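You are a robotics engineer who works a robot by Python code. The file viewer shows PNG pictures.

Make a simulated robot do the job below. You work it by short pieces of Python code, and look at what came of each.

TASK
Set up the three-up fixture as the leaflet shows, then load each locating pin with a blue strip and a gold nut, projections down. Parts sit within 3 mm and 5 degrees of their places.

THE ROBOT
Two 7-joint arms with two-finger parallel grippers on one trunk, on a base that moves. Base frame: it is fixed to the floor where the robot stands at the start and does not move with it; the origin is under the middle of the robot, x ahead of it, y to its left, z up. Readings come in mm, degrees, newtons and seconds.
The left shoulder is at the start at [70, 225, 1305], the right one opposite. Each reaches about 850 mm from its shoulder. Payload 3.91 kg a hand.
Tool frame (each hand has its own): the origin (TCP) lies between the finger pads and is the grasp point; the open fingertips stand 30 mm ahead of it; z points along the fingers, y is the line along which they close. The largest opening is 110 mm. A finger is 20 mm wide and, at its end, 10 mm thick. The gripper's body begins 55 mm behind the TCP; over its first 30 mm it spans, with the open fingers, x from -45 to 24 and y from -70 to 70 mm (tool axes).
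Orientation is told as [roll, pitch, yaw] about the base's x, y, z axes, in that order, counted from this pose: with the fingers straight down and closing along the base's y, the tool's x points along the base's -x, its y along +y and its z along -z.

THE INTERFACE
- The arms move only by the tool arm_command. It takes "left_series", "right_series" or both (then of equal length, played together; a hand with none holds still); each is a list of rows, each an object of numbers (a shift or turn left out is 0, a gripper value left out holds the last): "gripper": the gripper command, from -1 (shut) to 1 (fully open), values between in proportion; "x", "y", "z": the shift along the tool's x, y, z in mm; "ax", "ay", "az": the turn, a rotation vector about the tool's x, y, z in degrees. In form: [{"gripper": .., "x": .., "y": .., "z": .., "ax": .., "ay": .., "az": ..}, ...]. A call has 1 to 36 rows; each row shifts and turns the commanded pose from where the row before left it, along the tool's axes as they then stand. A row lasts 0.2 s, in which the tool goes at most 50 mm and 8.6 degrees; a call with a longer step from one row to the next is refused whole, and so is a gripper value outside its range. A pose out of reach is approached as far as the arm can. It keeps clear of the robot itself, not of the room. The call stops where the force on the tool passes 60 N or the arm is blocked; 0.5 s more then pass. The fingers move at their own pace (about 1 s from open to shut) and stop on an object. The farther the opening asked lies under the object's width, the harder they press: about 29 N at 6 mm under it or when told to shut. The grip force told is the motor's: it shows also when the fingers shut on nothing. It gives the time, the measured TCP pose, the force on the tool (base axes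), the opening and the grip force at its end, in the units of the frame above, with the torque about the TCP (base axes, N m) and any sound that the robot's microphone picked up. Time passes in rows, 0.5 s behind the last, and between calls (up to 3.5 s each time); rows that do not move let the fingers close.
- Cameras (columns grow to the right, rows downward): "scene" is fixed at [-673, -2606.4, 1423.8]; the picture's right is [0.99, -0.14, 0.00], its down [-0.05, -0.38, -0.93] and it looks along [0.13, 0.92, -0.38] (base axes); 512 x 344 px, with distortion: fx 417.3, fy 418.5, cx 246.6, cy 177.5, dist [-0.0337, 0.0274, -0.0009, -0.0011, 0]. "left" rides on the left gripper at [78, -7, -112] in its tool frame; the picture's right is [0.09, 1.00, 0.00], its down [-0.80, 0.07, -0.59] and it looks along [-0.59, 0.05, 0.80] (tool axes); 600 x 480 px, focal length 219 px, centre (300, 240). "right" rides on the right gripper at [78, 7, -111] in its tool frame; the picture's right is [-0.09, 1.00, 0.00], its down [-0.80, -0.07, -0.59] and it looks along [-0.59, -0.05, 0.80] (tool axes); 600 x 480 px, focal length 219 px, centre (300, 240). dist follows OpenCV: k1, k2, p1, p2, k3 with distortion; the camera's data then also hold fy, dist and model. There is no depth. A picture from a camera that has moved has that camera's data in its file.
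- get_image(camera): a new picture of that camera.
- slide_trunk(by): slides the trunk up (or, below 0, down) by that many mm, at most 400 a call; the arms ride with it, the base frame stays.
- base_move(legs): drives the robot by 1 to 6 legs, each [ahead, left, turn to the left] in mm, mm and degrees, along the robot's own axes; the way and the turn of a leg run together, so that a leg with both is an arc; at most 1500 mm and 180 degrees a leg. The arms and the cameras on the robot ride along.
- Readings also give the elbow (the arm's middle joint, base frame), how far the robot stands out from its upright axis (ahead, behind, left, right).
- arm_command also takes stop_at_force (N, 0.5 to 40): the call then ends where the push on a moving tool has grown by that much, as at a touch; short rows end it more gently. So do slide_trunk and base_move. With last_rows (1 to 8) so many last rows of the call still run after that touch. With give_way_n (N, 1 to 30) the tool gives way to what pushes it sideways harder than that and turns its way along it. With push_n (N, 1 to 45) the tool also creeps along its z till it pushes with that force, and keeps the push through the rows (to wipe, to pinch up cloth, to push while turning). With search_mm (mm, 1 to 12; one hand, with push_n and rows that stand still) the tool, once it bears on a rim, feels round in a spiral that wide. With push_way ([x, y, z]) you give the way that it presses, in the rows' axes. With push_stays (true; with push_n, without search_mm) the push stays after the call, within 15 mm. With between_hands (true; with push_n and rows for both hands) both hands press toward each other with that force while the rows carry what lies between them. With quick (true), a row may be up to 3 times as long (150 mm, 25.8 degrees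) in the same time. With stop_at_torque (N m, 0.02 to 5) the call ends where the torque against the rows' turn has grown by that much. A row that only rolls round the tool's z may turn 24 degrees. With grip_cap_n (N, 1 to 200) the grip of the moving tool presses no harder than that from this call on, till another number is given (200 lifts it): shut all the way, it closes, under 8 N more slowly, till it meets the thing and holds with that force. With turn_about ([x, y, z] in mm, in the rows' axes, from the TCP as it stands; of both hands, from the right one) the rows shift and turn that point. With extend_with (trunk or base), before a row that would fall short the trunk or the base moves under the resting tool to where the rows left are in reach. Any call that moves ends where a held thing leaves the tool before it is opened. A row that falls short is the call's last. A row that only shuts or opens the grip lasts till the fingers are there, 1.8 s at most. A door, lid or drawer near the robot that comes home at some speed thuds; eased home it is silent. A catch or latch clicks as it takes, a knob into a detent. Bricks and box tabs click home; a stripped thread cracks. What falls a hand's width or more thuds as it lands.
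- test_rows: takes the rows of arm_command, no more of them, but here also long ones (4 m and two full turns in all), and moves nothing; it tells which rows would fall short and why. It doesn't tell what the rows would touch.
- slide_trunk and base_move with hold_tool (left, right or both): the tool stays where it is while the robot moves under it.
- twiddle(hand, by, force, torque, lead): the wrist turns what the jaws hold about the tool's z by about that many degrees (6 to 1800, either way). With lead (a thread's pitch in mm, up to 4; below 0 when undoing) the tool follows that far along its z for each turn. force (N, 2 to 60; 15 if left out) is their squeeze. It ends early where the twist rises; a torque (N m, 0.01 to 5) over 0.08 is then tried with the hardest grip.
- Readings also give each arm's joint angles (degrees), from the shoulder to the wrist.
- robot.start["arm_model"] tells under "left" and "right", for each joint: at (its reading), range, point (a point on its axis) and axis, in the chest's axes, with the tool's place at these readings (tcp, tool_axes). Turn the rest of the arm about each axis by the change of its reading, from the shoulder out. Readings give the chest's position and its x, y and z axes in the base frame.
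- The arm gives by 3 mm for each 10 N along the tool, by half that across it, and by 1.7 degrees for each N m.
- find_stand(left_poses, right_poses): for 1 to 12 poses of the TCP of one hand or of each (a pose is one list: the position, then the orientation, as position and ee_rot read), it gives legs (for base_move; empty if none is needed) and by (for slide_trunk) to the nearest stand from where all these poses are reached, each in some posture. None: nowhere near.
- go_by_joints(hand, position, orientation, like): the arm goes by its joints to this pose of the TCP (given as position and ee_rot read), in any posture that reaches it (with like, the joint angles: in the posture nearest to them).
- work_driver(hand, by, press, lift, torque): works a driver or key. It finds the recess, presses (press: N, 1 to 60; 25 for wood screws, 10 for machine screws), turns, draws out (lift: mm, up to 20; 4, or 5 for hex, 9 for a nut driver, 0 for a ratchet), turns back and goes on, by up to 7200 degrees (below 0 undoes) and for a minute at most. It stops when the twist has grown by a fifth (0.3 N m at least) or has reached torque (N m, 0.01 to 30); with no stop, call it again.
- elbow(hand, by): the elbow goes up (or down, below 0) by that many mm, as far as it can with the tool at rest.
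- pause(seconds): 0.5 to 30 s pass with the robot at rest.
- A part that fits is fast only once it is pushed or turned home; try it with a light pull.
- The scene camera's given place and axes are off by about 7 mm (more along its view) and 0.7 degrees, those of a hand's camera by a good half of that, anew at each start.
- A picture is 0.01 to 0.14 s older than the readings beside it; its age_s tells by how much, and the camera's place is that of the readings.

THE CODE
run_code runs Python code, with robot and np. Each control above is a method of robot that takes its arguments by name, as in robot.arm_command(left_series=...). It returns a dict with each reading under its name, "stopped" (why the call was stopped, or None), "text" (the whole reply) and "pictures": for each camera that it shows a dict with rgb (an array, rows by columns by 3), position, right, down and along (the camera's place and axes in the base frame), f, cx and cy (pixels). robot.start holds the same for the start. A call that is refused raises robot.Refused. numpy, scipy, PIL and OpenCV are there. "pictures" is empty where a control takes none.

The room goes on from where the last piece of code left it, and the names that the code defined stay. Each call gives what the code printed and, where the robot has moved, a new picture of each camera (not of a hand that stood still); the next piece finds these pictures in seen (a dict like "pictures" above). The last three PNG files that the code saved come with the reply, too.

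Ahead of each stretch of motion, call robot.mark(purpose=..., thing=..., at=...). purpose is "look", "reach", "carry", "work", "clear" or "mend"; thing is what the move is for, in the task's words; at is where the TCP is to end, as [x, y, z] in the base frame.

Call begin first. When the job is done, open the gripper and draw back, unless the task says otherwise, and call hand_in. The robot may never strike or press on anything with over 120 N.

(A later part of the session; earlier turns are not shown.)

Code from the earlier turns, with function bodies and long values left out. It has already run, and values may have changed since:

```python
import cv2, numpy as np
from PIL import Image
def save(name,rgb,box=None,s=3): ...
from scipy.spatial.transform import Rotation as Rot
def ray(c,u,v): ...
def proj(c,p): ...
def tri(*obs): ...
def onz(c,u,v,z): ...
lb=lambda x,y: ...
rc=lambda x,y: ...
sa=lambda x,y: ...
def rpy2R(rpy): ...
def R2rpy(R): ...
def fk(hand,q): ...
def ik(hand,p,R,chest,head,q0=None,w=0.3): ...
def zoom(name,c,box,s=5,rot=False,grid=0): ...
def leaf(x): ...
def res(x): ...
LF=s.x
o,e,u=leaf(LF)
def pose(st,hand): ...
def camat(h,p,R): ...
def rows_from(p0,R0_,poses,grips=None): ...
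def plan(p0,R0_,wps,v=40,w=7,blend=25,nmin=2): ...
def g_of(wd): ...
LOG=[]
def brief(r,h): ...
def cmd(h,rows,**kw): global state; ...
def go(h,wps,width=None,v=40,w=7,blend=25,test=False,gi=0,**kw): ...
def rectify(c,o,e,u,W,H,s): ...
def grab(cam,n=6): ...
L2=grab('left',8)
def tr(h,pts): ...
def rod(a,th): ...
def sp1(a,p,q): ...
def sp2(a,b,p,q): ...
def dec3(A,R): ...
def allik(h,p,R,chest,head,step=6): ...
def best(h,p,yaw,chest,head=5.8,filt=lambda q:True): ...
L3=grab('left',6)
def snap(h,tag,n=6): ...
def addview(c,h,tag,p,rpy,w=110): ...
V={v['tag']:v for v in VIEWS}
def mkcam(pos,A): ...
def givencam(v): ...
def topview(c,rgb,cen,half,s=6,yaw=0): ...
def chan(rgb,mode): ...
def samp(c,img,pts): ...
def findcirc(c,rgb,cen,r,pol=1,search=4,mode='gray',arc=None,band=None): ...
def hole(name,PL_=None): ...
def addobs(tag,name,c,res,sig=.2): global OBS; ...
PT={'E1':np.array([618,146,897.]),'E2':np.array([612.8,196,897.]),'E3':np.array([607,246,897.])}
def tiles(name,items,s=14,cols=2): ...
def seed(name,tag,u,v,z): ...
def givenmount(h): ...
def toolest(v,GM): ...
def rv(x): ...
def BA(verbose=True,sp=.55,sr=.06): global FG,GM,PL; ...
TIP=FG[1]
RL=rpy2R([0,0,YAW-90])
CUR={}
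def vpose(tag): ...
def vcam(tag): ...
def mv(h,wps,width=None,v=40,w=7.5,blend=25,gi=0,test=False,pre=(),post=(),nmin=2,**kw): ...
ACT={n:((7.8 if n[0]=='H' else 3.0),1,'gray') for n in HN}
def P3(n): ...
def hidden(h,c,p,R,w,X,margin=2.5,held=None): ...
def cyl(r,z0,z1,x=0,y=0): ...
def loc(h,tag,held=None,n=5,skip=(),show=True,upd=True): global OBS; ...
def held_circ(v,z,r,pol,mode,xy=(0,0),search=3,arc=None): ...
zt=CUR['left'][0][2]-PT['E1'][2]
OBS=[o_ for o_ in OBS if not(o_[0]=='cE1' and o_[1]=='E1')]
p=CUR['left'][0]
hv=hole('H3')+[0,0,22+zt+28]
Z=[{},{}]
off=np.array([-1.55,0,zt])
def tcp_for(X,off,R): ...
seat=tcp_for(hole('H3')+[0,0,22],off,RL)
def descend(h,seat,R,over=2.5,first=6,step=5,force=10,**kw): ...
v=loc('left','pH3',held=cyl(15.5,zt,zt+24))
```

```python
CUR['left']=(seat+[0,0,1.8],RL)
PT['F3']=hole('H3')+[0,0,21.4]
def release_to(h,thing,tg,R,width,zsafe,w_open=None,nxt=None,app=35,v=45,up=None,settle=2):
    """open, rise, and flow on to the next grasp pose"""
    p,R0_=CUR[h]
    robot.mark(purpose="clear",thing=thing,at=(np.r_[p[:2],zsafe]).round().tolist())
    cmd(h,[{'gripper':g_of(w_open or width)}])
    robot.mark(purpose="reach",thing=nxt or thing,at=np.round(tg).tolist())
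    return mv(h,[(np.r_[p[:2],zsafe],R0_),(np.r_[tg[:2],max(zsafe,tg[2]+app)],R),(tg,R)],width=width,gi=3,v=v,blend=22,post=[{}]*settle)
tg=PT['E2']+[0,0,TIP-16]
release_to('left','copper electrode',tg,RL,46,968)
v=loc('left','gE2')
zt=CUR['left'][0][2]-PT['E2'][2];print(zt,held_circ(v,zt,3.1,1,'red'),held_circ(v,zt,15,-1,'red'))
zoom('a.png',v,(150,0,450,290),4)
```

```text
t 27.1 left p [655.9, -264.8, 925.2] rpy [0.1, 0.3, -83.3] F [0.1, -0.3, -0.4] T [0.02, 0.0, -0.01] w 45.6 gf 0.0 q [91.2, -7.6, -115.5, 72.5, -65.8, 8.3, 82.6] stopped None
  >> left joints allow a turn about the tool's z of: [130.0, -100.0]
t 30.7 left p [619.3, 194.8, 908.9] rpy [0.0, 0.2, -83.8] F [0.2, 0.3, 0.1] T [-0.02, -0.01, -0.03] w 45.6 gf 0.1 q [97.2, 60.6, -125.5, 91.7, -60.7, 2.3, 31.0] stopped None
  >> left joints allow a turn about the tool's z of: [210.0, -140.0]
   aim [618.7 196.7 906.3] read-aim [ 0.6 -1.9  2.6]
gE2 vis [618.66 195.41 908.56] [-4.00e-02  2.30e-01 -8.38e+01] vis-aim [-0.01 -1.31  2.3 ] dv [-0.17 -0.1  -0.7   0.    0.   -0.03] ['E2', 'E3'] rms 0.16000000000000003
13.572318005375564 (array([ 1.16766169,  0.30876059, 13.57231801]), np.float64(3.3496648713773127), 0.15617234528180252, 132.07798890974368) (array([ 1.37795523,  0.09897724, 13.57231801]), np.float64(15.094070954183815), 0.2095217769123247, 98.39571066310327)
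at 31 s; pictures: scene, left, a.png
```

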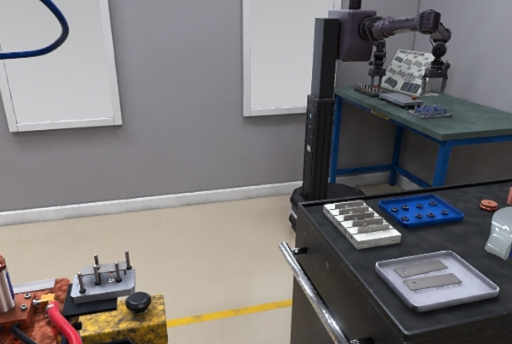

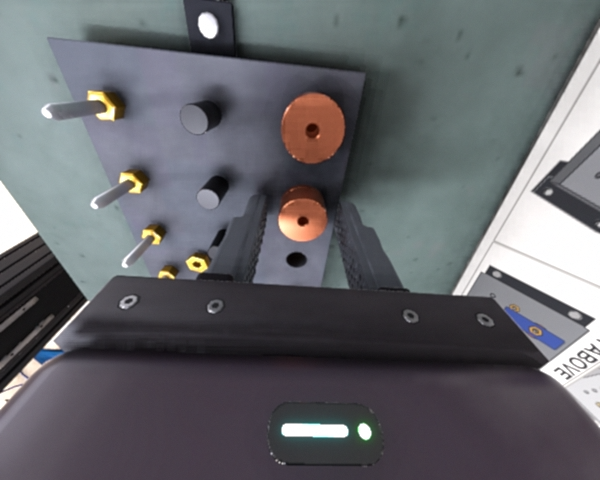

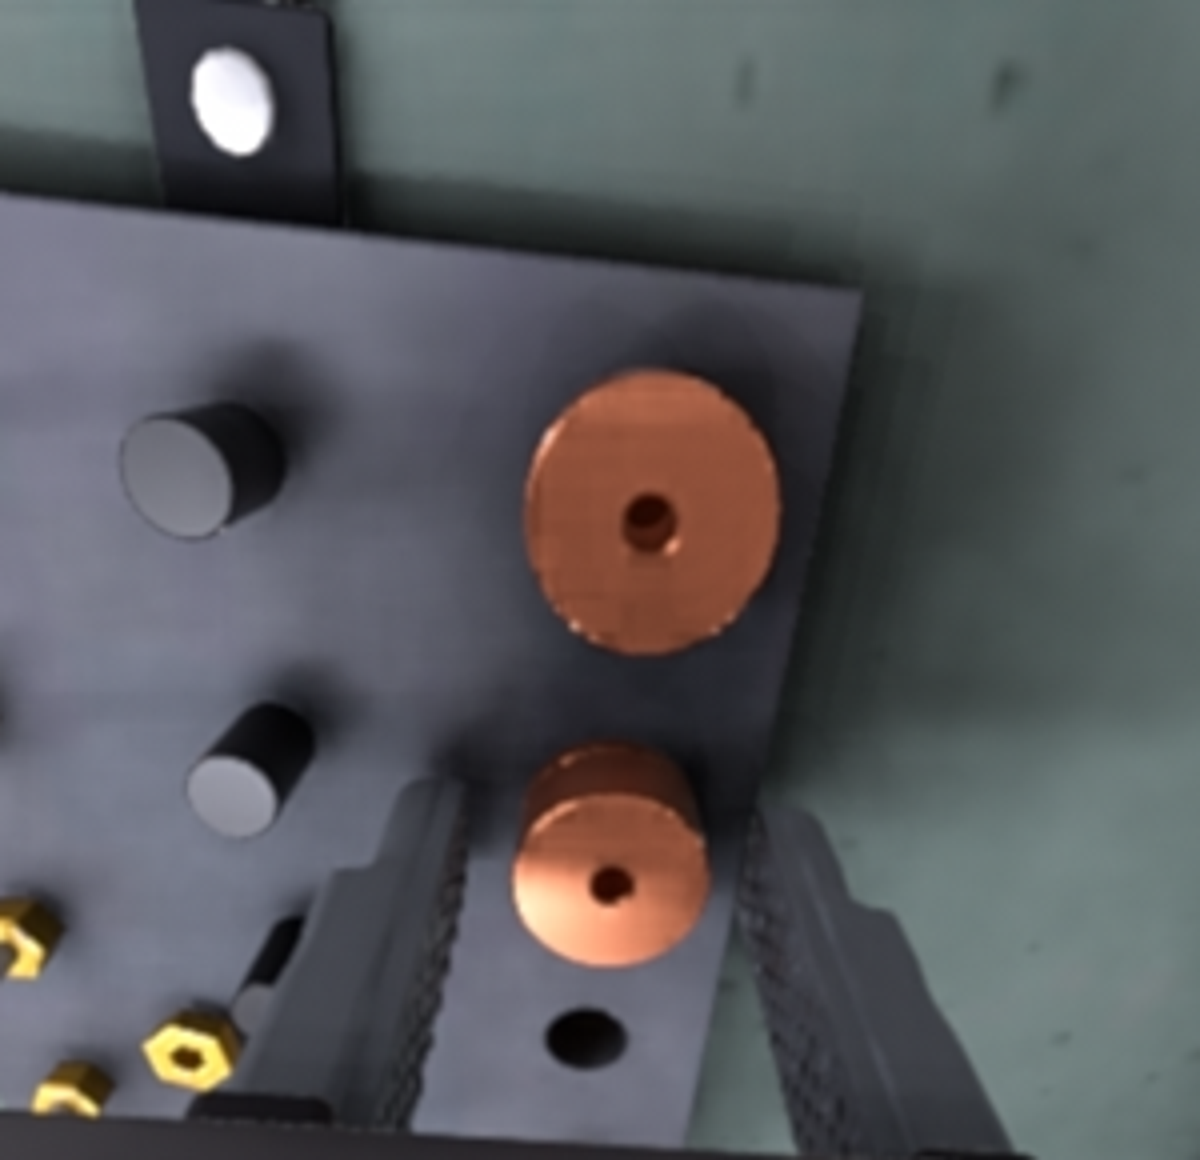

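```python
def carry(h,thing,hv,R,zsafe,at,v=42,settle=2):
    p,R0_=CUR[h];robot.mark(purpose="carry",thing=thing,at=np.round(at).tolist())
    return mv(h,[(np.r_[p[:2],zsafe],R0_),(np.r_[hv[:2],max(zsafe-4,hv[2]+8)],R),(hv,R)],v=v,blend=24,post=[{}]*settle)
cmd('left',[{'gripper':-1}])
v=loc('left','cE2',skip=['E2'],upd=False);zt=(vpose('gE2')[0][2]+vpose('cE2')[0][2])/2-PT['E2'][2]
a=held_circ(v,zt,3.1,1,'red');b=held_circ(v,zt,15,-1,'red');print(zt,a,b)
off=(a[0]+b[0])/2;ACT.pop('E2')
seat=tcp_for(hole('H2')+[0,0,21.4],off,RL)
carry('left','copper electrode',seat+[0,0,26],RL,968,seat)
v=loc('left','hH2',held=cyl(15.5,zt,zt+24))
print(held_circ(v,zt,3.1,1,'red'),held_circ(v,zt,15,-1,'red'))
zoom('a.png',v,(130,0,470,290),4)
```

```text
t 31.9 left p [619.3, 196.7, 908.6] rpy [0.4, 0.3, -83.8] F [0.0, 1.7, 2.0] T [0.06, 0.07, -0.04] w 29.2 gf 29.1 q [97.2, 60.8, -125.4, 91.9, -60.5, 2.1, 31.0] stopped None
  >> left joints allow a turn about the tool's z of: [210.0, -140.0]
cE2 vis [618.7  196.06 908.85] [  0.33   0.27 -83.76] vis-aim [0.03 0.64 0.29] dv [-0.59 -0.97 -0.57  0.02 -0.01 -0.02] ['E3', 'N1'] rms 0.07800000000000001
13.716220755954282 (array([ 0.48268207,  0.03161369, 13.71622076]), np.float64(3.306394208139132), 0.07048270005236151, 137.24389233415167) (array([ 0.7084015 , -0.03723035, 13.71622076]), np.float64(15.144237874818849), 0.18364430193248427, 86.01383054539056)
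t 35.0 left p [645.2, -183.9, 953.1] rpy [0.1, -0.2, -83.8] F [-0.2, 0.3, -1.4] T [-0.06, 0.02, 0.02] w 29.2 gf 29.0 q [95.4, 9.4, -112.8, 90.2, -67.8, 4.9, 81.2] stopped None
  >> left joints allow a turn about the tool's z of: [270.0, -100.0]
   aim [ 646.5 -183.   953. ] read-aim [-1.3 -0.9  0.1]
hH2 vis [ 644.8  -183.4   953.22] [ 5.00e-02 -1.30e-01 -8.37e+01] vis-aim [-1.73 -0.41  0.17] dv [ 0.4  -0.15  0.06 -0.01 -0.   -0.01] ['H1', 'a1m', 'a1r', 'a2l', 'a2m', 'b1m', 'b1r', 'b2l', 'b2m', 'b2r'] rms 0.046000000000000006
(array([ 0.68535944, -0.28975985, 13.71622076]), np.float64(3.168325674379331), 0.1815748924380172, 62.037950585848094) (array([-1.16767646,  0.10968017, 13.71622076]), np.float64(15.186081372718748), 0.49552857254045857, 9.214435112392323)
at 35 s; pictures: scene, left, a.png
```

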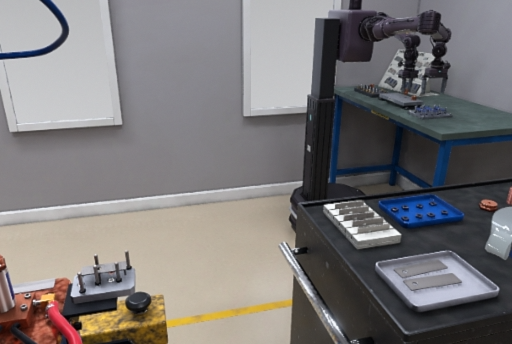

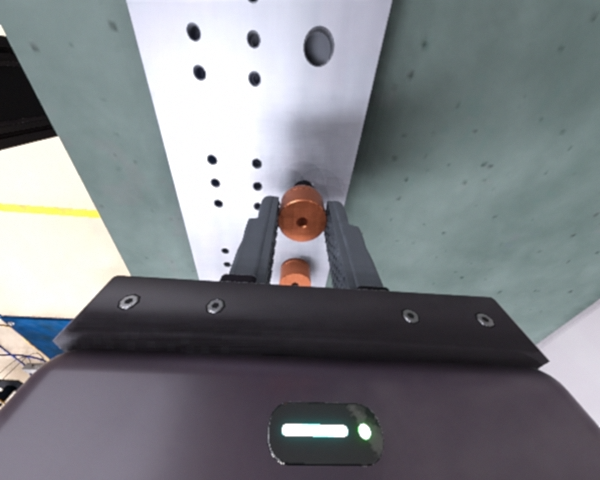

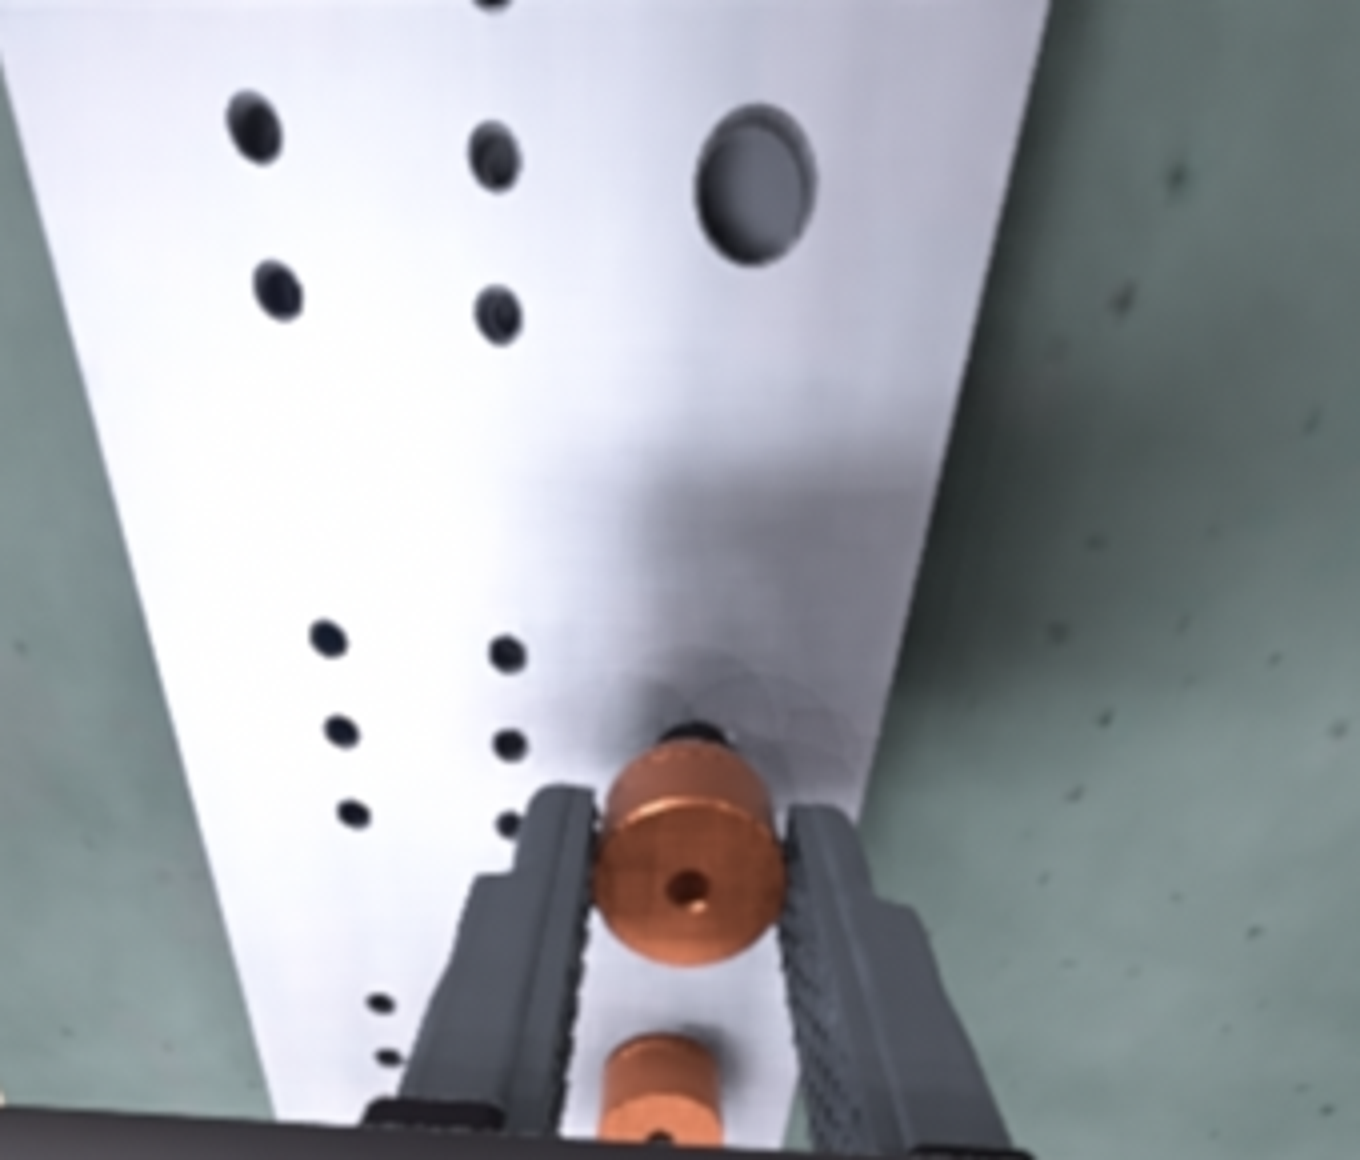

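```python
def insert(h,thing,seat,R,tag,held=None,over=3,force=12,first=7):
    robot.mark(purpose="work",thing=thing,at=np.round(seat).tolist())
    r=descend(h,seat,R,over=over,force=force,first=first)
    v=loc(h,tag,held=held);d=CUR[h][0]-seat;print('   vis-seat',d.round(2))
    return r,v,d
def pull(h,thing,seat,R,tag,held=None,by=5,over=3):
    robot.mark(purpose="work",thing=thing,at=np.round(seat+[0,0,1]).tolist())
    z0=CUR[h][0][2];r=cmd(h,[{'z':-by*.6},{'z':-by*.4}])
    v=loc(h,tag,held=held);print('   rose',(CUR[h][0][2]-z0).round(2),'Fz',r[h+'_force'][2])
    ok=CUR[h][0][2]-z0<.8 and r[h+'_force'][2]<-2.5
    CUR[h]=(CUR[h][0]+[0,0,.8],CUR[h][1]);return ok
hd_=cyl(15.5,zt,zt+24)
r,v,d=insert('left','copper electrode',seat,RL,'iH2',hd_)
if 'snap' in r['text'] and d[2]<1: print(pull('left','copper electrode',seat,RL,'pH2',hd_))
```

```text
t 37.2 left p [647.2, -182.8, 926.9] rpy [-0.1, 0.2, -83.2] F [-3.9, -0.5, 2.8] T [-0.04, -0.03, 0.02] w 29.2 gf 28.8 q [92.3, 8.2, -114.4, 86.8, -66.2, 3.6, 79.7] stopped stopped in row 6 (left hand): the force on the tool changed by as much as was asked; the commanded pose now lies on the row's line, as far along as the tool got
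  >> left joints allow a turn about the tool's z of: [270.0, -100.0] | heard: snap | stopped in row 6 (left hand): the force on the tool changed by as much as was asked; the commanded pose now lies on the row's line, as far along as the tool got
   read-seat [ 0.7  0.2 -0.1]
iH2 vis [ 646.61 -183.05  927.24] [ -0.16   0.13 -83.23] vis-aim [-0.59 -0.25  0.34] dv [-0.45 -0.32 -0.36 -0.04 -0.   -0.05] ['H1', 'a1m', 'a1r', 'a2l', 'a2m', 'b1m', 'b1r', 'b2l', 'b2m', 'b2r'] rms 0.066
   vis-seat [ 0.08 -0.06  0.19]
t 38.1 left p [646.6, -183.1, 931.1] rpy [0.0, 0.1, -83.3] F [-4.0, -0.9, -3.2] T [-0.06, 0.14, 0.01] w 29.2 gf 29.5 q [92.7, 8.6, -114.0, 87.4, -66.4, 3.6, 79.8] stopped None
  >> left joints allow a turn about the tool's z of: [270.0, -100.0] | heard: pop
pH2 vis [ 646.75 -182.88  931.19] [-9.000e-02 -1.000e-02 -8.333e+01] vis-aim [0.14 0.17 3.95] dv [ 0.14 -0.47 -0.11 -0.05  0.   -0.09] ['H1', 'a1m', 'a1r', 'a2l', 'a2m', 'b1m', 'b1r', 'b2l', 'b2m', 'b2r'] rms 0.08600000000000001
   rose 3.95 Fz -3.2
False
at 38 s; pictures: scene, left
```

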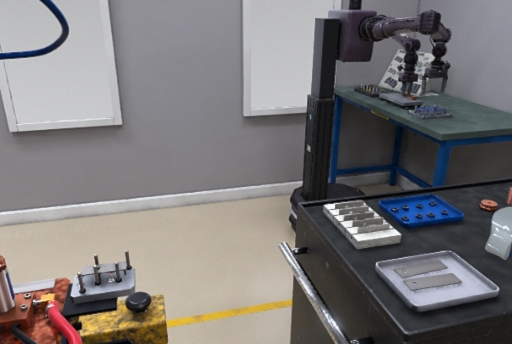

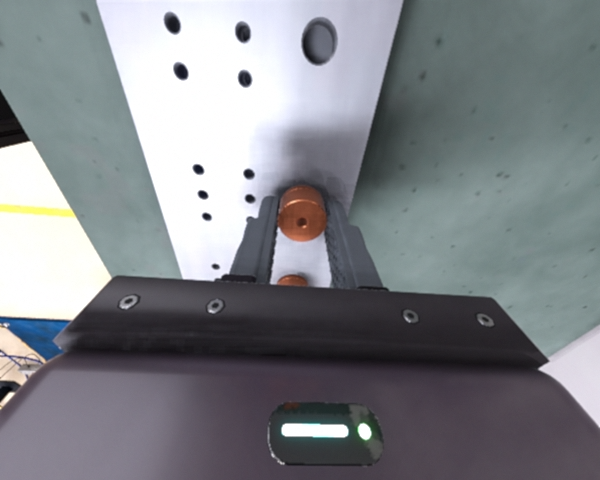

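```python
robot.mark(purpose="work",thing="copper electrode",at=np.round(seat+[0,0,18]).tolist())
cmd('left',[{'z':-5},{'z':-8},{}])
v=loc('left','h2H2',held=hd_);a=held_circ(v,zt,3.1,1,'red');print(a,off,(CUR['left'][0]-seat).round(2))
zoom('a.png',v,(230,150,370,270),8)
```

```text
t 39.0 left p [649.7, -181.7, 944.7] rpy [0.3, 0.1, -83.2] F [-0.3, 1.1, -1.4] T [0.0, -0.03, -0.02] w 29.2 gf 29.0 q [94.1, 9.1, -112.9, 88.5, -67.7, 4.1, 80.4] stopped None
  >> left joints allow a turn about the tool's z of: [270.0, -100.0]
h2H2 vis [ 649.56 -181.99  945.06] [ 2.500e-01  5.000e-02 -8.321e+01] vis-aim [ 2.81  0.89 13.08] dv [-0.01 -0.78 -0.31 -0.04 -0.   -0.04] ['H1', 'a1m', 'a1r', 'a2l', 'a2m', 'b1m', 'b1r', 'b2l', 'b2m', 'b2r'] rms 0.062
(array([ 0.69124337, -0.46590041, 13.71622076]), np.float64(3.1754098128198542), 0.16319483165903223, 58.19706200546858) [ 5.95541784e-01 -2.80832985e-03  1.37162208e+01] [ 3.04  1.   18.01]
at 39 s; pictures: scene, left, a.png
```

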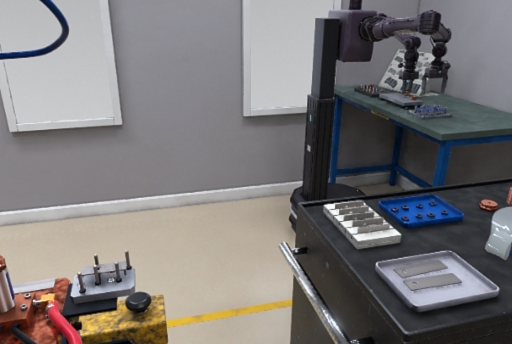

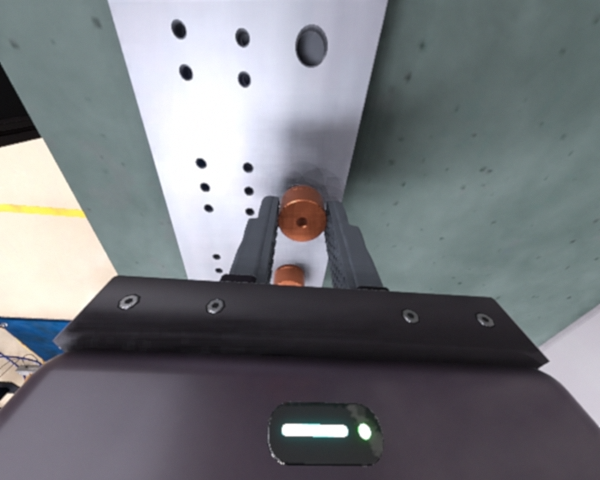

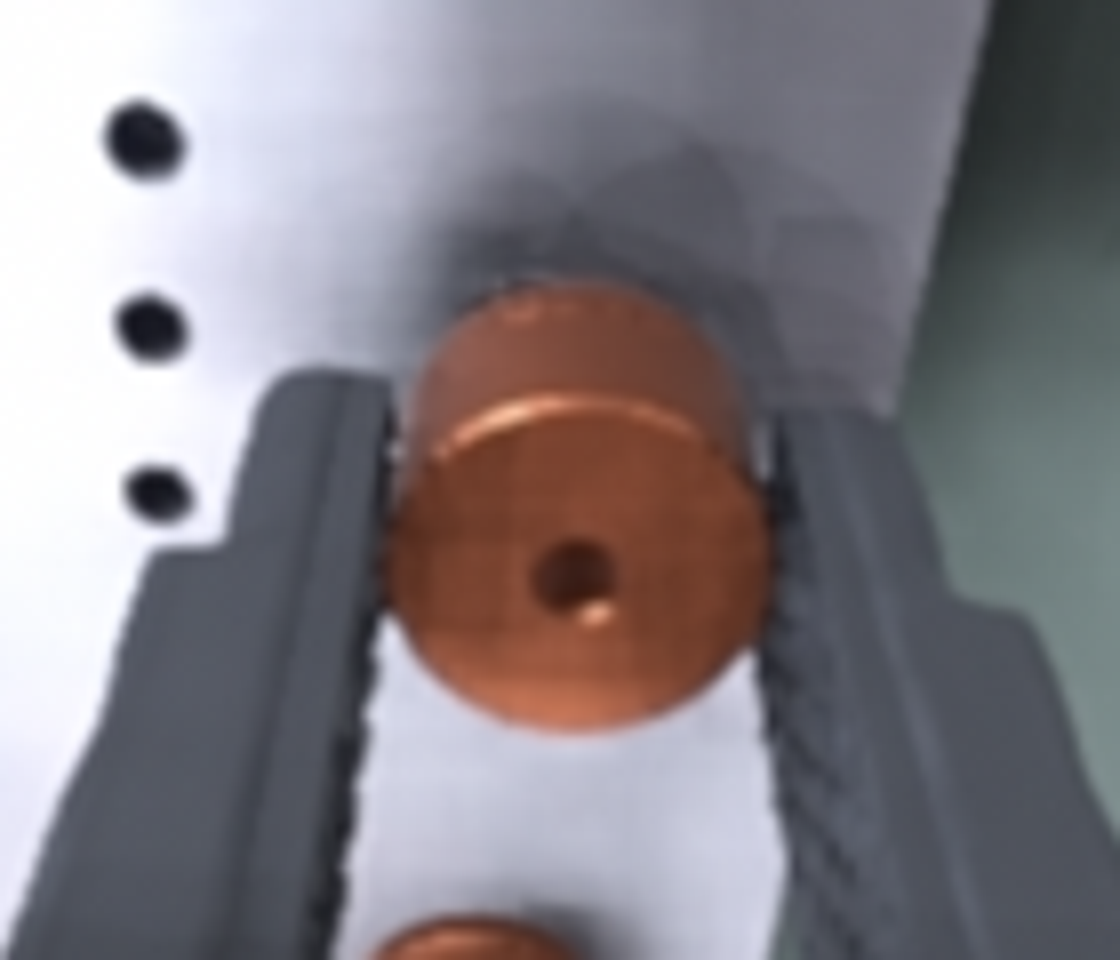

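```python
def integrate(p,R,rows):
    for r_ in rows:
        p=p+R@np.array([r_.get(k,0) for k in'xyz']);R=R@rv(np.array([r_.get(k,0) for k in('ax','ay','az')]))
    return p,R
p,R=np.array([618.,146,975]),rpy2R([0,0,5.9-90])
tagmap={17.5:'gE1',18.9:'cE1',23.0:'hH3',24.9:'iH3',25.5:'pH3',30.7:'gE2',31.9:'cE2',35.0:'hH2',37.2:'iH2',38.1:'pH2',39.0:'h2H2'}
print('L4',(vpose('L4')[0]-p).round(2),(R2rpy(vpose('L4')[1])-R2rpy(R)).round(2))
for h,rows,kw,res_ in LOG[2:]:
    p,R=integrate(p,R,rows);t=tagmap.get(res_['clock'])
    vp,vR=vpose(t) if t else pose(res_,h)
    print(res_['clock'],t,'cmd',p.round(1),R2rpy(R).round(2),'err',(vp-p).round(2),(R2rpy(vR)-R2rpy(R)).round(2),'F',res_['left_force'],'el',res_['left_elbow'],res_['chest position'],res_['trunk travel left (down, up)'])
```

```text
L4 [-0.7  -0.04  0.48] [ 0.13 -0.27  0.2 ]
17.5 gE1 cmd [624.9 147.4 905.8] [ -0.13   0.27 -83.74] err [ 1.59 -1.68 -0.76] [-0.08  0.09 -0.18] F [0.8, -0.7, -0.6] el [402.2, 258.2, 1315.5] [200.9, -228.9, 1304.7] [-801.0, 139.0]
18.9 cE1 cmd [622.7 148.8 907. ] [ 8.000e-02 -9.000e-02 -8.336e+01] err [ 0.98 -0.03 -0.87] [-0.08 -0.07 -0.01] F [-0.9, 0.7, 2.5] el [397.9, 261.9, 1314.3] [198.9, -228.7, 1303.5] [-801.0, 139.0]
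23.0 hH3 cmd [ 655.  -266.8  956.4] [ 8.000e-02  7.000e-02 -8.353e+01] err [ 1.39  0.9  -0.12] [-0.09 -0.23  0.13] F [-0.1, -0.9, -1.9] el [541.5, -17.2, 1321.7] [201.1, -230.4, 1304.9] [-801.0, 139.0]
24.9 iH3 cmd [ 654.5 -266.   922.7] [  0.09   0.23 -83.67] err [1.3  0.46 1.75] [ 0.06 -0.02  0.36] F [3.4, 3.0, 4.5] el [542.0, -28.9, 1302.8] [201.0, -229.9, 1305.0] [-801.0, 139.0]
25.5 pH3 cmd [ 654.5 -266.   927. ] [  0.09   0.23 -83.67] err [ 1.3   0.48 -2.55] [ 0.05 -0.02  0.36] F [4.9, 1.3, -4.8] el [538.1, -22.4, 1303.8] [202.7, -230.7, 1306.2] [-801.0, 139.0]
27.1 None cmd [ 654.5 -266.   927. ] [  0.09   0.23 -83.67] err [ 1.42  1.21 -1.81] [0.01 0.07 0.37] F [0.1, -0.3, -0.4] el [538.3, -26.4, 1306.1] [201.6, -230.7, 1305.9] [-801.0, 139.0]
30.7 gE2 cmd [618.4 196.1 908.3] [  0.09   0.23 -83.67] err [ 0.25 -0.7   0.3 ] [-0.13  0.   -0.13] F [0.2, 0.3, 0.1] el [376.7, 270.2, 1314.6] [200.6, -228.2, 1304.4] [-801.0, 139.0]
31.9 cE2 cmd [618.4 196.1 908.3] [  0.09   0.23 -83.67] err [ 0.28 -0.05  0.58] [ 0.24  0.04 -0.08] F [0.0, 1.7, 2.0] el [377.6, 273.6, 1314.8] [200.7, -228.2, 1304.4] [-801.0, 139.0]
35.0 hH2 cmd [ 647.  -182.2  952.7] [  0.13  -0.   -83.41] err [-2.23 -1.16  0.48] [-0.07 -0.13 -0.29] F [-0.2, 0.3, -1.4] el [535.6, 64.7, 1326.1] [200.4, -229.6, 1303.6] [-801.0, 139.0]
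37.2 iH2 cmd [ 648.8 -181.7  923.6] [ 8.000e-02  1.300e-01 -8.325e+01] err [-2.17 -1.31  3.67] [-0.24 -0.    0.01] F [-3.9, -0.5, 2.8] el [535.8, 59.0, 1308.6] [200.2, -228.5, 1303.8] [-799.0, 141.0]
38.1 pH2 cmd [ 648.8 -181.8  928.6] [ 8.000e-02  1.300e-01 -8.325e+01] err [-2.02 -1.13  2.62] [-0.17 -0.14 -0.09] F [-4.0, -0.9, -3.2] el [537.3, 56.1, 1309.4] [198.4, -230.5, 1303.3] [-799.0, 141.0]
39.0 h2H2 cmd [ 648.8 -181.8  941.6] [ 8.000e-02  1.300e-01 -8.325e+01] err [ 0.8  -0.2   3.49] [ 0.18 -0.07  0.03] F [-0.3, 1.1, -1.4] el [537.4, 64.9, 1317.4] [200.7, -229.5, 1303.8] [-799.0, 141.0]
at 39 s; pictures: none, as the robot has not moved
```

```python
state=robot.pause(seconds=1.0);brief(state,'left');print(state['left_elbow'])
v=loc('left','h3H2',held=hd_)
```

```text
t 40.0 left p [649.5, -182.0, 944.6] rpy [0.2, 0.1, -83.2] F [-0.5, -0.4, -1.7] T [-0.02, 0.0, 0.01] w 29.2 gf 29.2 q [94.1, 9.1, -112.9, 88.5, -67.7, 4.1, 80.4] stopped None
[537.4, 64.9, 1317.4]
h3H2 vis [ 649.34 -182.27  944.98] [ 1.900e-01  4.000e-02 -8.323e+01] vis-aim [-0.22 -0.28 -0.09] dv [-0.   -0.79 -0.3  -0.04 -0.01 -0.04] ['H1', 'a1m', 'a1r', 'a2l', 'a2m', 'b1m', 'b1r', 'b2l', 'b2m', 'b2r'] rms 0.06999999999999999
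at 40 s; pictures: scene
```

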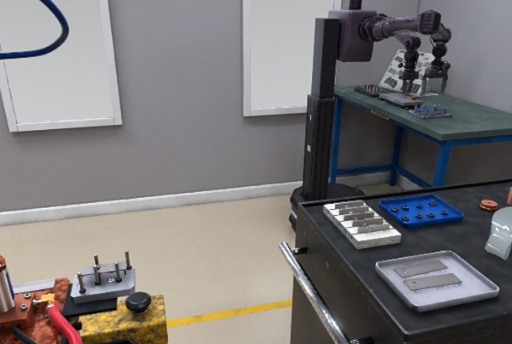

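```python
r,v,d=insert('left','copper electrode',seat+[0,0,.2],RL,'i2H2',hd_,over=3,force=18,first=4)
```

```text
t 41.3 left p [647.1, -183.0, 926.8] rpy [-0.1, 0.2, -83.6] F [1.3, 0.1, 3.5] T [0.04, -0.08, 0.03] w 29.2 gf 29.0 q [92.1, 8.4, -114.0, 87.2, -66.5, 2.9, 79.5] stopped None
  >> left joints allow a turn about the tool's z of: [270.0, -100.0] | heard: snap
   read-seat [ 0.6 -0.  -0.4]
i2H2 vis [ 646.53 -183.09  927.2 ] [ -0.1    0.15 -83.58] vis-aim [-0.57 -0.09  0.4 ] dv [-0.24 -0.52  0.09 -0.02  0.   -0.02] ['H1', 'a1m', 'a1r', 'a2l', 'a2m', 'b1m', 'b1r', 'b2l', 'b2m', 'b2r'] rms 0.054000000000000006
   vis-seat [ 0.01 -0.11 -0.05]
at 41 s; pictures: scene, left
```

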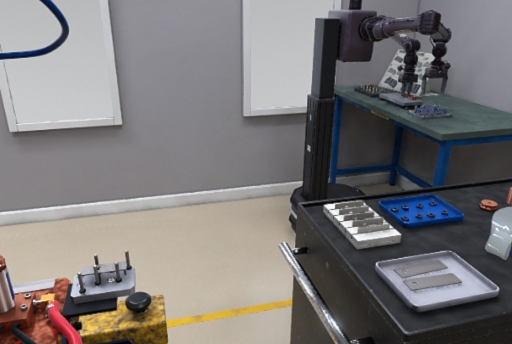

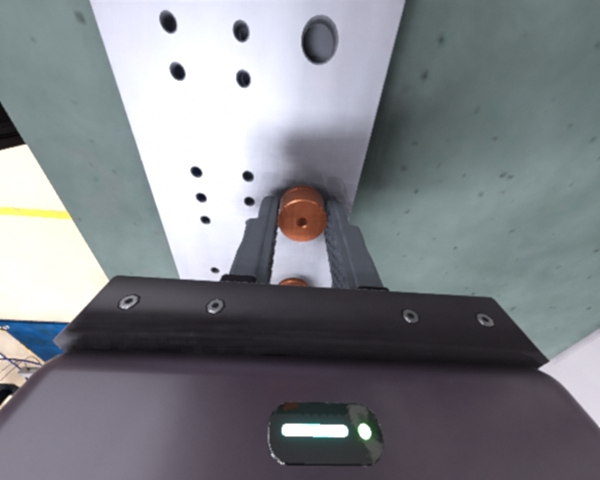

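```python
def pull(h,thing,seat,R,tag,held=None,F=3.0,k=2.3):
    robot.mark(purpose="work",thing=thing,at=np.round(seat+[0,0,1]).tolist())
    f0=state[h+'_force'][2];by=float(np.clip((f0+F)/k,1,7))
    z0=CUR[h][0][2];r=cmd(h,[{'z':-by*.6},{'z':-by*.4}])
    v=loc(h,tag,held=held,show=False);f1=r[h+'_force'][2];rose=CUR[h][0][2]-z0
    print('   pull by',round(by,1),'rose',round(rose,2),'Fz',f0,'->',f1)
    ok=rose<.7 and 'pop' not in r['text']
    CUR[h]=(CUR[h][0]+[0,0,1.5],CUR[h][1]);return ok,f1
ok,f1=pull('left','copper electrode',seat,RL,'p2H2',hd_,F=4.2)
ACT.pop('H3');ACT.pop('H2')
if ok and f1<-2.5:
    tg=PT['E3']+[0,0,TIP-15]
    release_to('left','copper electrode',tg,RL,46,968)
    v=loc('left','gE3')
    zt=CUR['left'][0][2]-PT['E3'][2];print(zt,held_circ(v,zt,3.1,1,'red'),held_circ(v,zt,15,-1,'red'))
    zoom('a.png',v,(150,0,450,290),4)
```

```text
t 41.8 left p [647.0, -183.0, 926.8] rpy [-0.1, 0.1, -83.6] F [3.2, -1.1, -4.4] T [-0.04, -0.11, -0.01] w 29.2 gf 28.9 q [92.1, 8.6, -113.9, 87.6, -66.5, 2.8, 79.7] stopped None
  >> left joints allow a turn about the tool's z of: [270.0, -100.0]
   pull by 3.3 rose -0.05 Fz 3.5 -> -4.4
t 43.1 left p [644.8, -182.1, 927.0] rpy [-0.1, 0.2, -83.5] F [0.0, 0.3, 0.0] T [0.0, -0.02, -0.01] w 46.6 gf 0.0 q [92.1, 8.5, -113.9, 87.3, -66.6, 2.9, 79.6] stopped None
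  >> left joints allow a turn about the tool's z of: [270.0, -100.0]
t 47.0 left p [613.0, 247.0, 908.8] rpy [-0.1, 0.1, -83.6] F [0.0, -0.1, 0.1] T [-0.01, -0.05, -0.01] w 46.6 gf 0.0 q [95.5, 64.7, -123.0, 86.1, -62.0, 4.0, 22.3] stopped None
  >> left joints allow a turn about the tool's z of: [200.0, -150.0]
   aim [613.  246.4 907.2] read-aim [0.  0.6 1.6]
gE3 vis [613.1  246.06 908.46] [-7.000e-02  1.400e-01 -8.358e+01] vis-aim [ 0.12 -0.3   1.21] dv [-0.28 -0.49  0.24 -0.    0.    0.  ] ['E3'] rms 0.028000000000000004
13.481925455968053 (array([ 0.3051269 , -0.05862791, 13.48192546]), np.float64(3.350256753829804), 0.0743037074059439, 138.51908654468372) (array([ 0.54809234, -0.21392032, 13.48192546]), np.float64(15.099706530306038), 0.19545223263877842, 106.17131651712609)
at 47 s; pictures: scene, left, a.png
```

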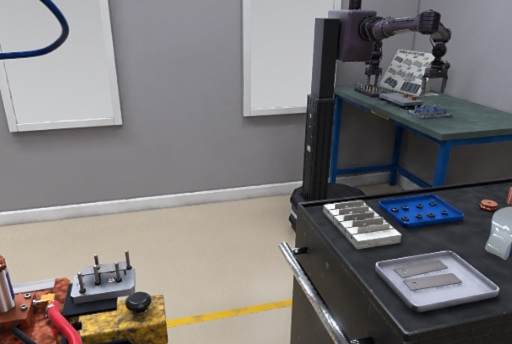

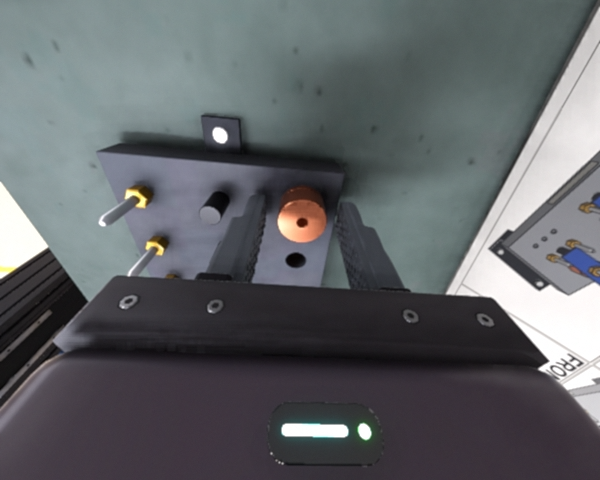

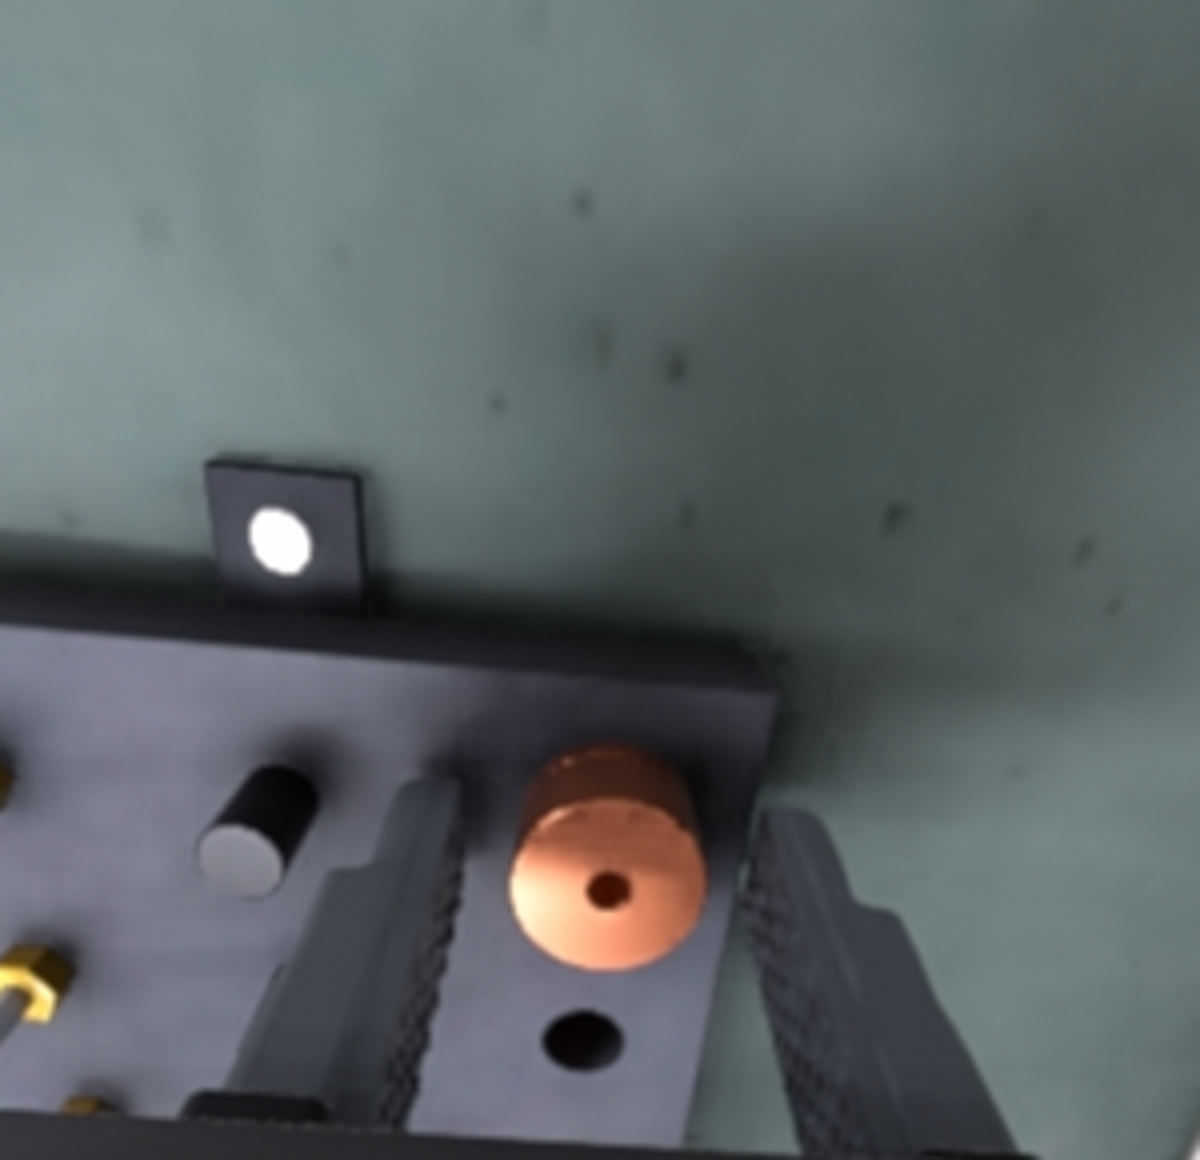

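```python
def carry(h,thing,hv,R,zsafe,at,v=42,settle=1,drop=22):
    p,R0_=CUR[h];robot.mark(purpose="carry",thing=thing,at=np.round(at).tolist())
    z1=max(zsafe,hv[2]+drop)
    ps=plan(p,R0_,[(np.r_[p[:2],zsafe],R0_),(np.r_[hv[:2],z1],R),(hv+[0,0,6],R)],v,7.5,24)
    ps+=[(hv+[0,0,2],R),(hv,R)]
    r=cmd(h,rows_from(p,R0_,ps)+[{}]*settle);CUR[h]=ps[-1] if not r['stopped'] else pose(r,h);return r
cmd('left',[{'gripper':-1}])
v=loc('left','cE3',skip=['E3'],upd=False,show=False)
a=held_circ(v,zt,3.1,1,'red');b=held_circ(v,zt,15,-1,'red');print(zt,a,b)
off=(a[0]+b[0])/2;ACT.pop('E3');hd_=cyl(15.5,zt,zt+24)
seat=tcp_for(hole('H1')+[0,0,21.6],off,RL)
carry('left','copper electrode',seat+[0,0,20],RL,972,seat)
v=loc('left','hH1',held=hd_)
print(held_circ(v,zt,3.1,1,'red'))
```

```text
t 48.1 left p [613.2, 246.8, 908.5] rpy [-0.2, 0.1, -83.6] F [0.1, 0.3, 0.1] T [0.04, 0.03, 0.03] w 29.5 gf 28.9 q [95.4, 64.6, -123.0, 85.9, -62.1, 4.1, 22.3] stopped None
  >> left joints allow a turn about the tool's z of: [200.0, -150.0]
13.481925455968053 (array([6.76158968e-01, 7.29568500e-03, 1.34819255e+01]), np.float64(3.347077110520116), 0.07604839235942386, 129.61151103134816) (array([ 0.92096861,  0.04546758, 13.48192546]), np.float64(15.154991541268082), 0.20599504052620038, 82.51220093866436)
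t 52.0 left p [634.2, -96.5, 944.4] rpy [0.1, -0.2, -83.6] F [-0.3, 0.0, -1.7] T [0.03, -0.02, 0.02] w 29.5 gf 28.8 q [94.8, 25.1, -113.4, 99.4, -67.9, 0.6, 74.1] stopped None
  >> left joints allow a turn about the tool's z of: [260.0, -100.0]
hH1 vis [635.21 -96.86 945.1 ] [  0.15  -0.21 -83.59] vis-aim [-1.75  1.95 -1.91] dv [ 0.95 -0.14 -0.37  0.   -0.02  0.01] ['a1l', 'a1m', 'b1l', 'b1m', 'b1r'] rms 0.044000000000000004
(array([ 0.83212903, -0.26963804, 13.48192546]), np.float64(3.316688360321871), 0.24572939908358357, 51.89981156944272)
at 52 s; pictures: scene, left
```

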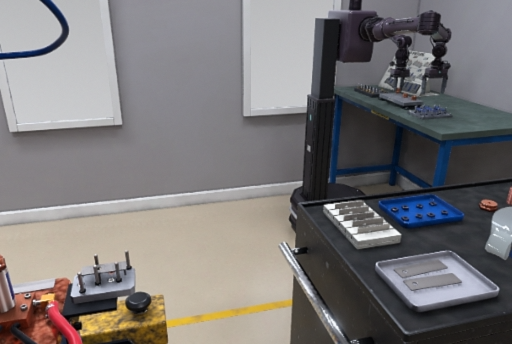

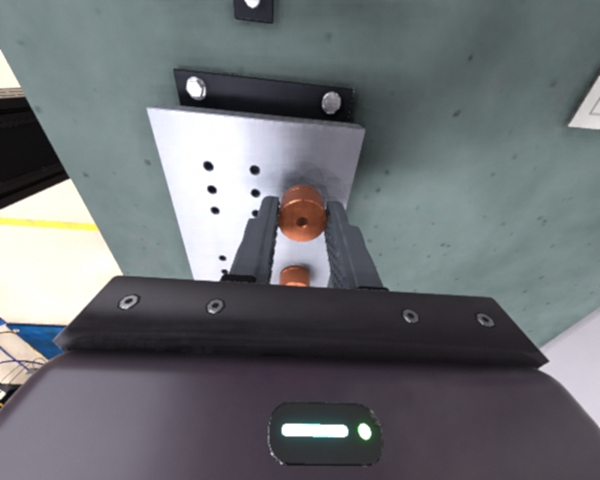

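```python
def errlog(since=0,h0='left'):
    p,R=np.array([618.,146,975]),rpy2R([0,0,5.9-90]);out=[]
    for i,(h,rows,kw,res_) in enumerate(LOG):
        if i<2 or h!=h0:continue
        p,R=integrate(p,R,rows);t=tagmap.get(res_['clock'])
        vp,vR=vpose(t) if t else pose(res_,h)
        if res_['stopped'] or 'push_n' in kw:p=np.r_[p[:2],vp[2]-.2]
        if res_['clock']>=since:print(res_['clock'],t,'cmd',p.round(1),'err',(vp-p).round(2),(R2rpy(vR)-R2rpy(R)).round(2),'F',res_['left_force'],res_['left_joint angles'])
    return p,R
tagmap.update({41.3:'i2H2',41.8:'p2H2',47.0:'gE3',48.1:'cE3',52.0:'hH1'})
errlog(35);print(seat)
```

```text
35.0 hH2 cmd [ 647.  -182.2  952.7] err [-2.23 -1.16  0.48] [-0.07 -0.13 -0.29] F [-0.2, 0.3, -1.4] [95.4, 9.4, -112.8, 90.2, -67.8, 4.9, 81.2]
37.2 iH2 cmd [ 648.8 -181.7  927. ] err [-2.17 -1.31  0.2 ] [-0.24 -0.    0.01] F [-3.9, -0.5, 2.8] [92.3, 8.2, -114.4, 86.8, -66.2, 3.6, 79.7]
38.1 pH2 cmd [ 648.8 -181.8  932. ] err [-2.02 -1.13 -0.85] [-0.17 -0.14 -0.09] F [-4.0, -0.9, -3.2] [92.7, 8.6, -114.0, 87.4, -66.4, 3.6, 79.8]
39.0 h2H2 cmd [ 648.8 -181.8  945. ] err [ 0.8  -0.2   0.03] [ 0.18 -0.07  0.03] F [-0.3, 1.1, -1.4] [94.1, 9.1, -112.9, 88.5, -67.7, 4.1, 80.4]
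41.3 i2H2 cmd [ 645.9 -182.5  924.3] err [ 0.64 -0.62  2.88] [ 0.02  0.06 -0.02] F [1.3, 0.1, 3.5] [92.1, 8.4, -114.0, 87.2, -66.5, 2.9, 79.5]
41.8 p2H2 cmd [ 645.9 -182.5  927.7] err [ 0.63 -0.56 -0.52] [ 0.03  0.01 -0.02] F [3.2, -1.1, -4.4] [92.1, 8.6, -113.9, 87.6, -66.5, 2.8, 79.7]
43.1 None cmd [ 645.9 -182.5  927.7] err [-1.1   0.38 -0.66] [0.02 0.11 0.05] F [0.0, 0.3, 0.0] [92.1, 8.5, -113.9, 87.3, -66.6, 2.9, 79.6]
47.0 gE3 cmd [612.2 246.9 906.2] err [ 0.94 -0.85  2.25] [-0.04  0.15 -0.06] F [0.0, -0.1, 0.1] [95.5, 64.7, -123.0, 86.1, -62.0, 4.0, 22.3]
48.1 cE3 cmd [612.2 246.9 906.2] err [ 0.89 -0.61  2.47] [-0.16  0.05 -0.03] F [0.1, 0.3, 0.1] [95.4, 64.6, -123.0, 85.9, -62.1, 4.1, 22.3]
52.0 hH1 cmd [636.3 -97.8 945.7] err [-1.14  0.98 -0.55] [ 0.11 -0.06 -0.11] F [-0.3, 0.0, -1.7] [94.8, 25.1, -113.4, 99.4, -67.9, 0.6, 74.1]
[636.96064662 -98.8114118  927.01492035]
at 52 s; pictures: none, as the robot has not moved
```

```python
def blend(h='left',k=.6):
    pc,Rc=errlog(1e9);p,R=CUR[h];CUR[h]=(k*p+(1-k)*pc,Rot.from_matrix([R,Rc]).mean().as_matrix());print('   blend: vis-cmd',(p-pc).round(2))
blend()
r,v,d=insert('left','copper electrode',seat,RL,'iH1',hd_,over=3,force=18,first=4)
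if 'snap' in r['text'] and d[2]<1: ok,f1=pull('left','copper electrode',seat,RL,'pH1',hd_,F=4.2)
```

```text
blend: vis-cmd [-1.14  0.98 -0.55]
t 53.4 left p [637.3, -98.0, 926.0] rpy [0.2, -0.1, -83.6] F [0.4, 1.6, 4.7] T [-0.06, 0.0, 0.03] w 29.5 gf 28.8 q [92.6, 23.7, -114.3, 96.9, -66.5, -0.6, 73.1] stopped None
  >> left joints allow a turn about the tool's z of: [260.0, -100.0] | heard: snap
   read-seat [ 0.3  0.8 -1. ]
iH1 vis [636.96 -99.   926.74] [  0.12  -0.11 -83.54] vis-aim [-0.34 -1.    0.74] dv [-0.52 -0.38  0.43 -0.    0.01 -0.02] ['a1l', 'a1m', 'b1l', 'b1m', 'b1r'] rms 0.052000000000000005
   vis-seat [-0.   -0.19 -0.28]
t 54.3 left p [637.3, -97.9, 926.0] rpy [0.1, -0.1, -83.6] F [-0.9, -0.8, -3.8] T [-0.03, -0.06, -0.03] w 29.5 gf 29.1 q [92.1, 23.8, -114.1, 96.8, -66.5, -1.1, 72.9] stopped None
  >> left joints allow a turn about the tool's z of: [260.0, -100.0]
   pull by 3.9 rose -0.06 Fz 4.7 -> -3.8
at 54 s; pictures: scene, left
```

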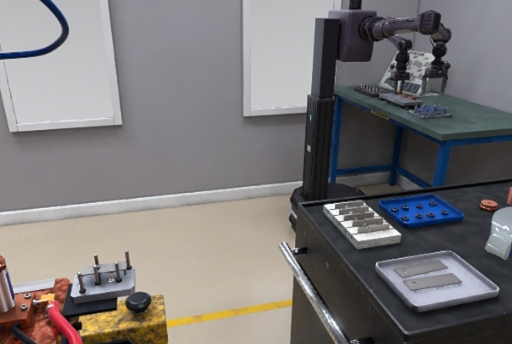

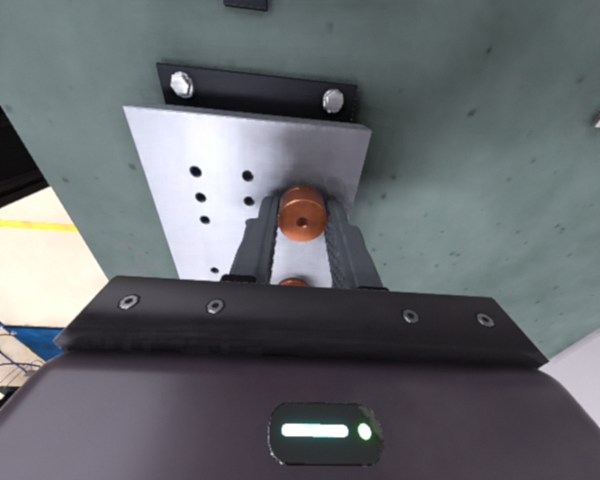

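```python
tagmap.update({53.4:'iH1',54.3:'pH1'});ACT.pop('H1')
for i in'123':PT['F'+i]=hole('H'+i)+[0,0,21.5]
PT.pop('F3');PT.pop('F2');PT.pop('F1')
import re,inspect
BA(verbose=True) if False else None
im=rectify(L3,o-10*e,e,u,LF[5]+20,LF[6]+10,14)
im2=rectify(L2,o-10*e,e,u,LF[5]+20,LF[6]+10,14)
a=im[640:1000,4100:4600];b=im[640:1000,5560:6060];c_=im[1900:2260,1200:1700]
d_=im[950:1550,3300:4800];e2=im2[2250:2950,1800:3300]
Image.fromarray(np.vstack([np.hstack([a,b,c_]),d_,e2])).save('a.png')
tiles('b.png',[(V['gE1'],(195,205,245,265)),(V['cE1'],(195,205,245,265)),(V['L4'],(225,165,275,225)),(V['R2'],(548,105,598,165)),(V['R0'],(450,200,500,260)),(V['L0'],(200,90,250,150))],s=10,cols=3)
```

```text
at 54 s; pictures: a.png, b.png
```

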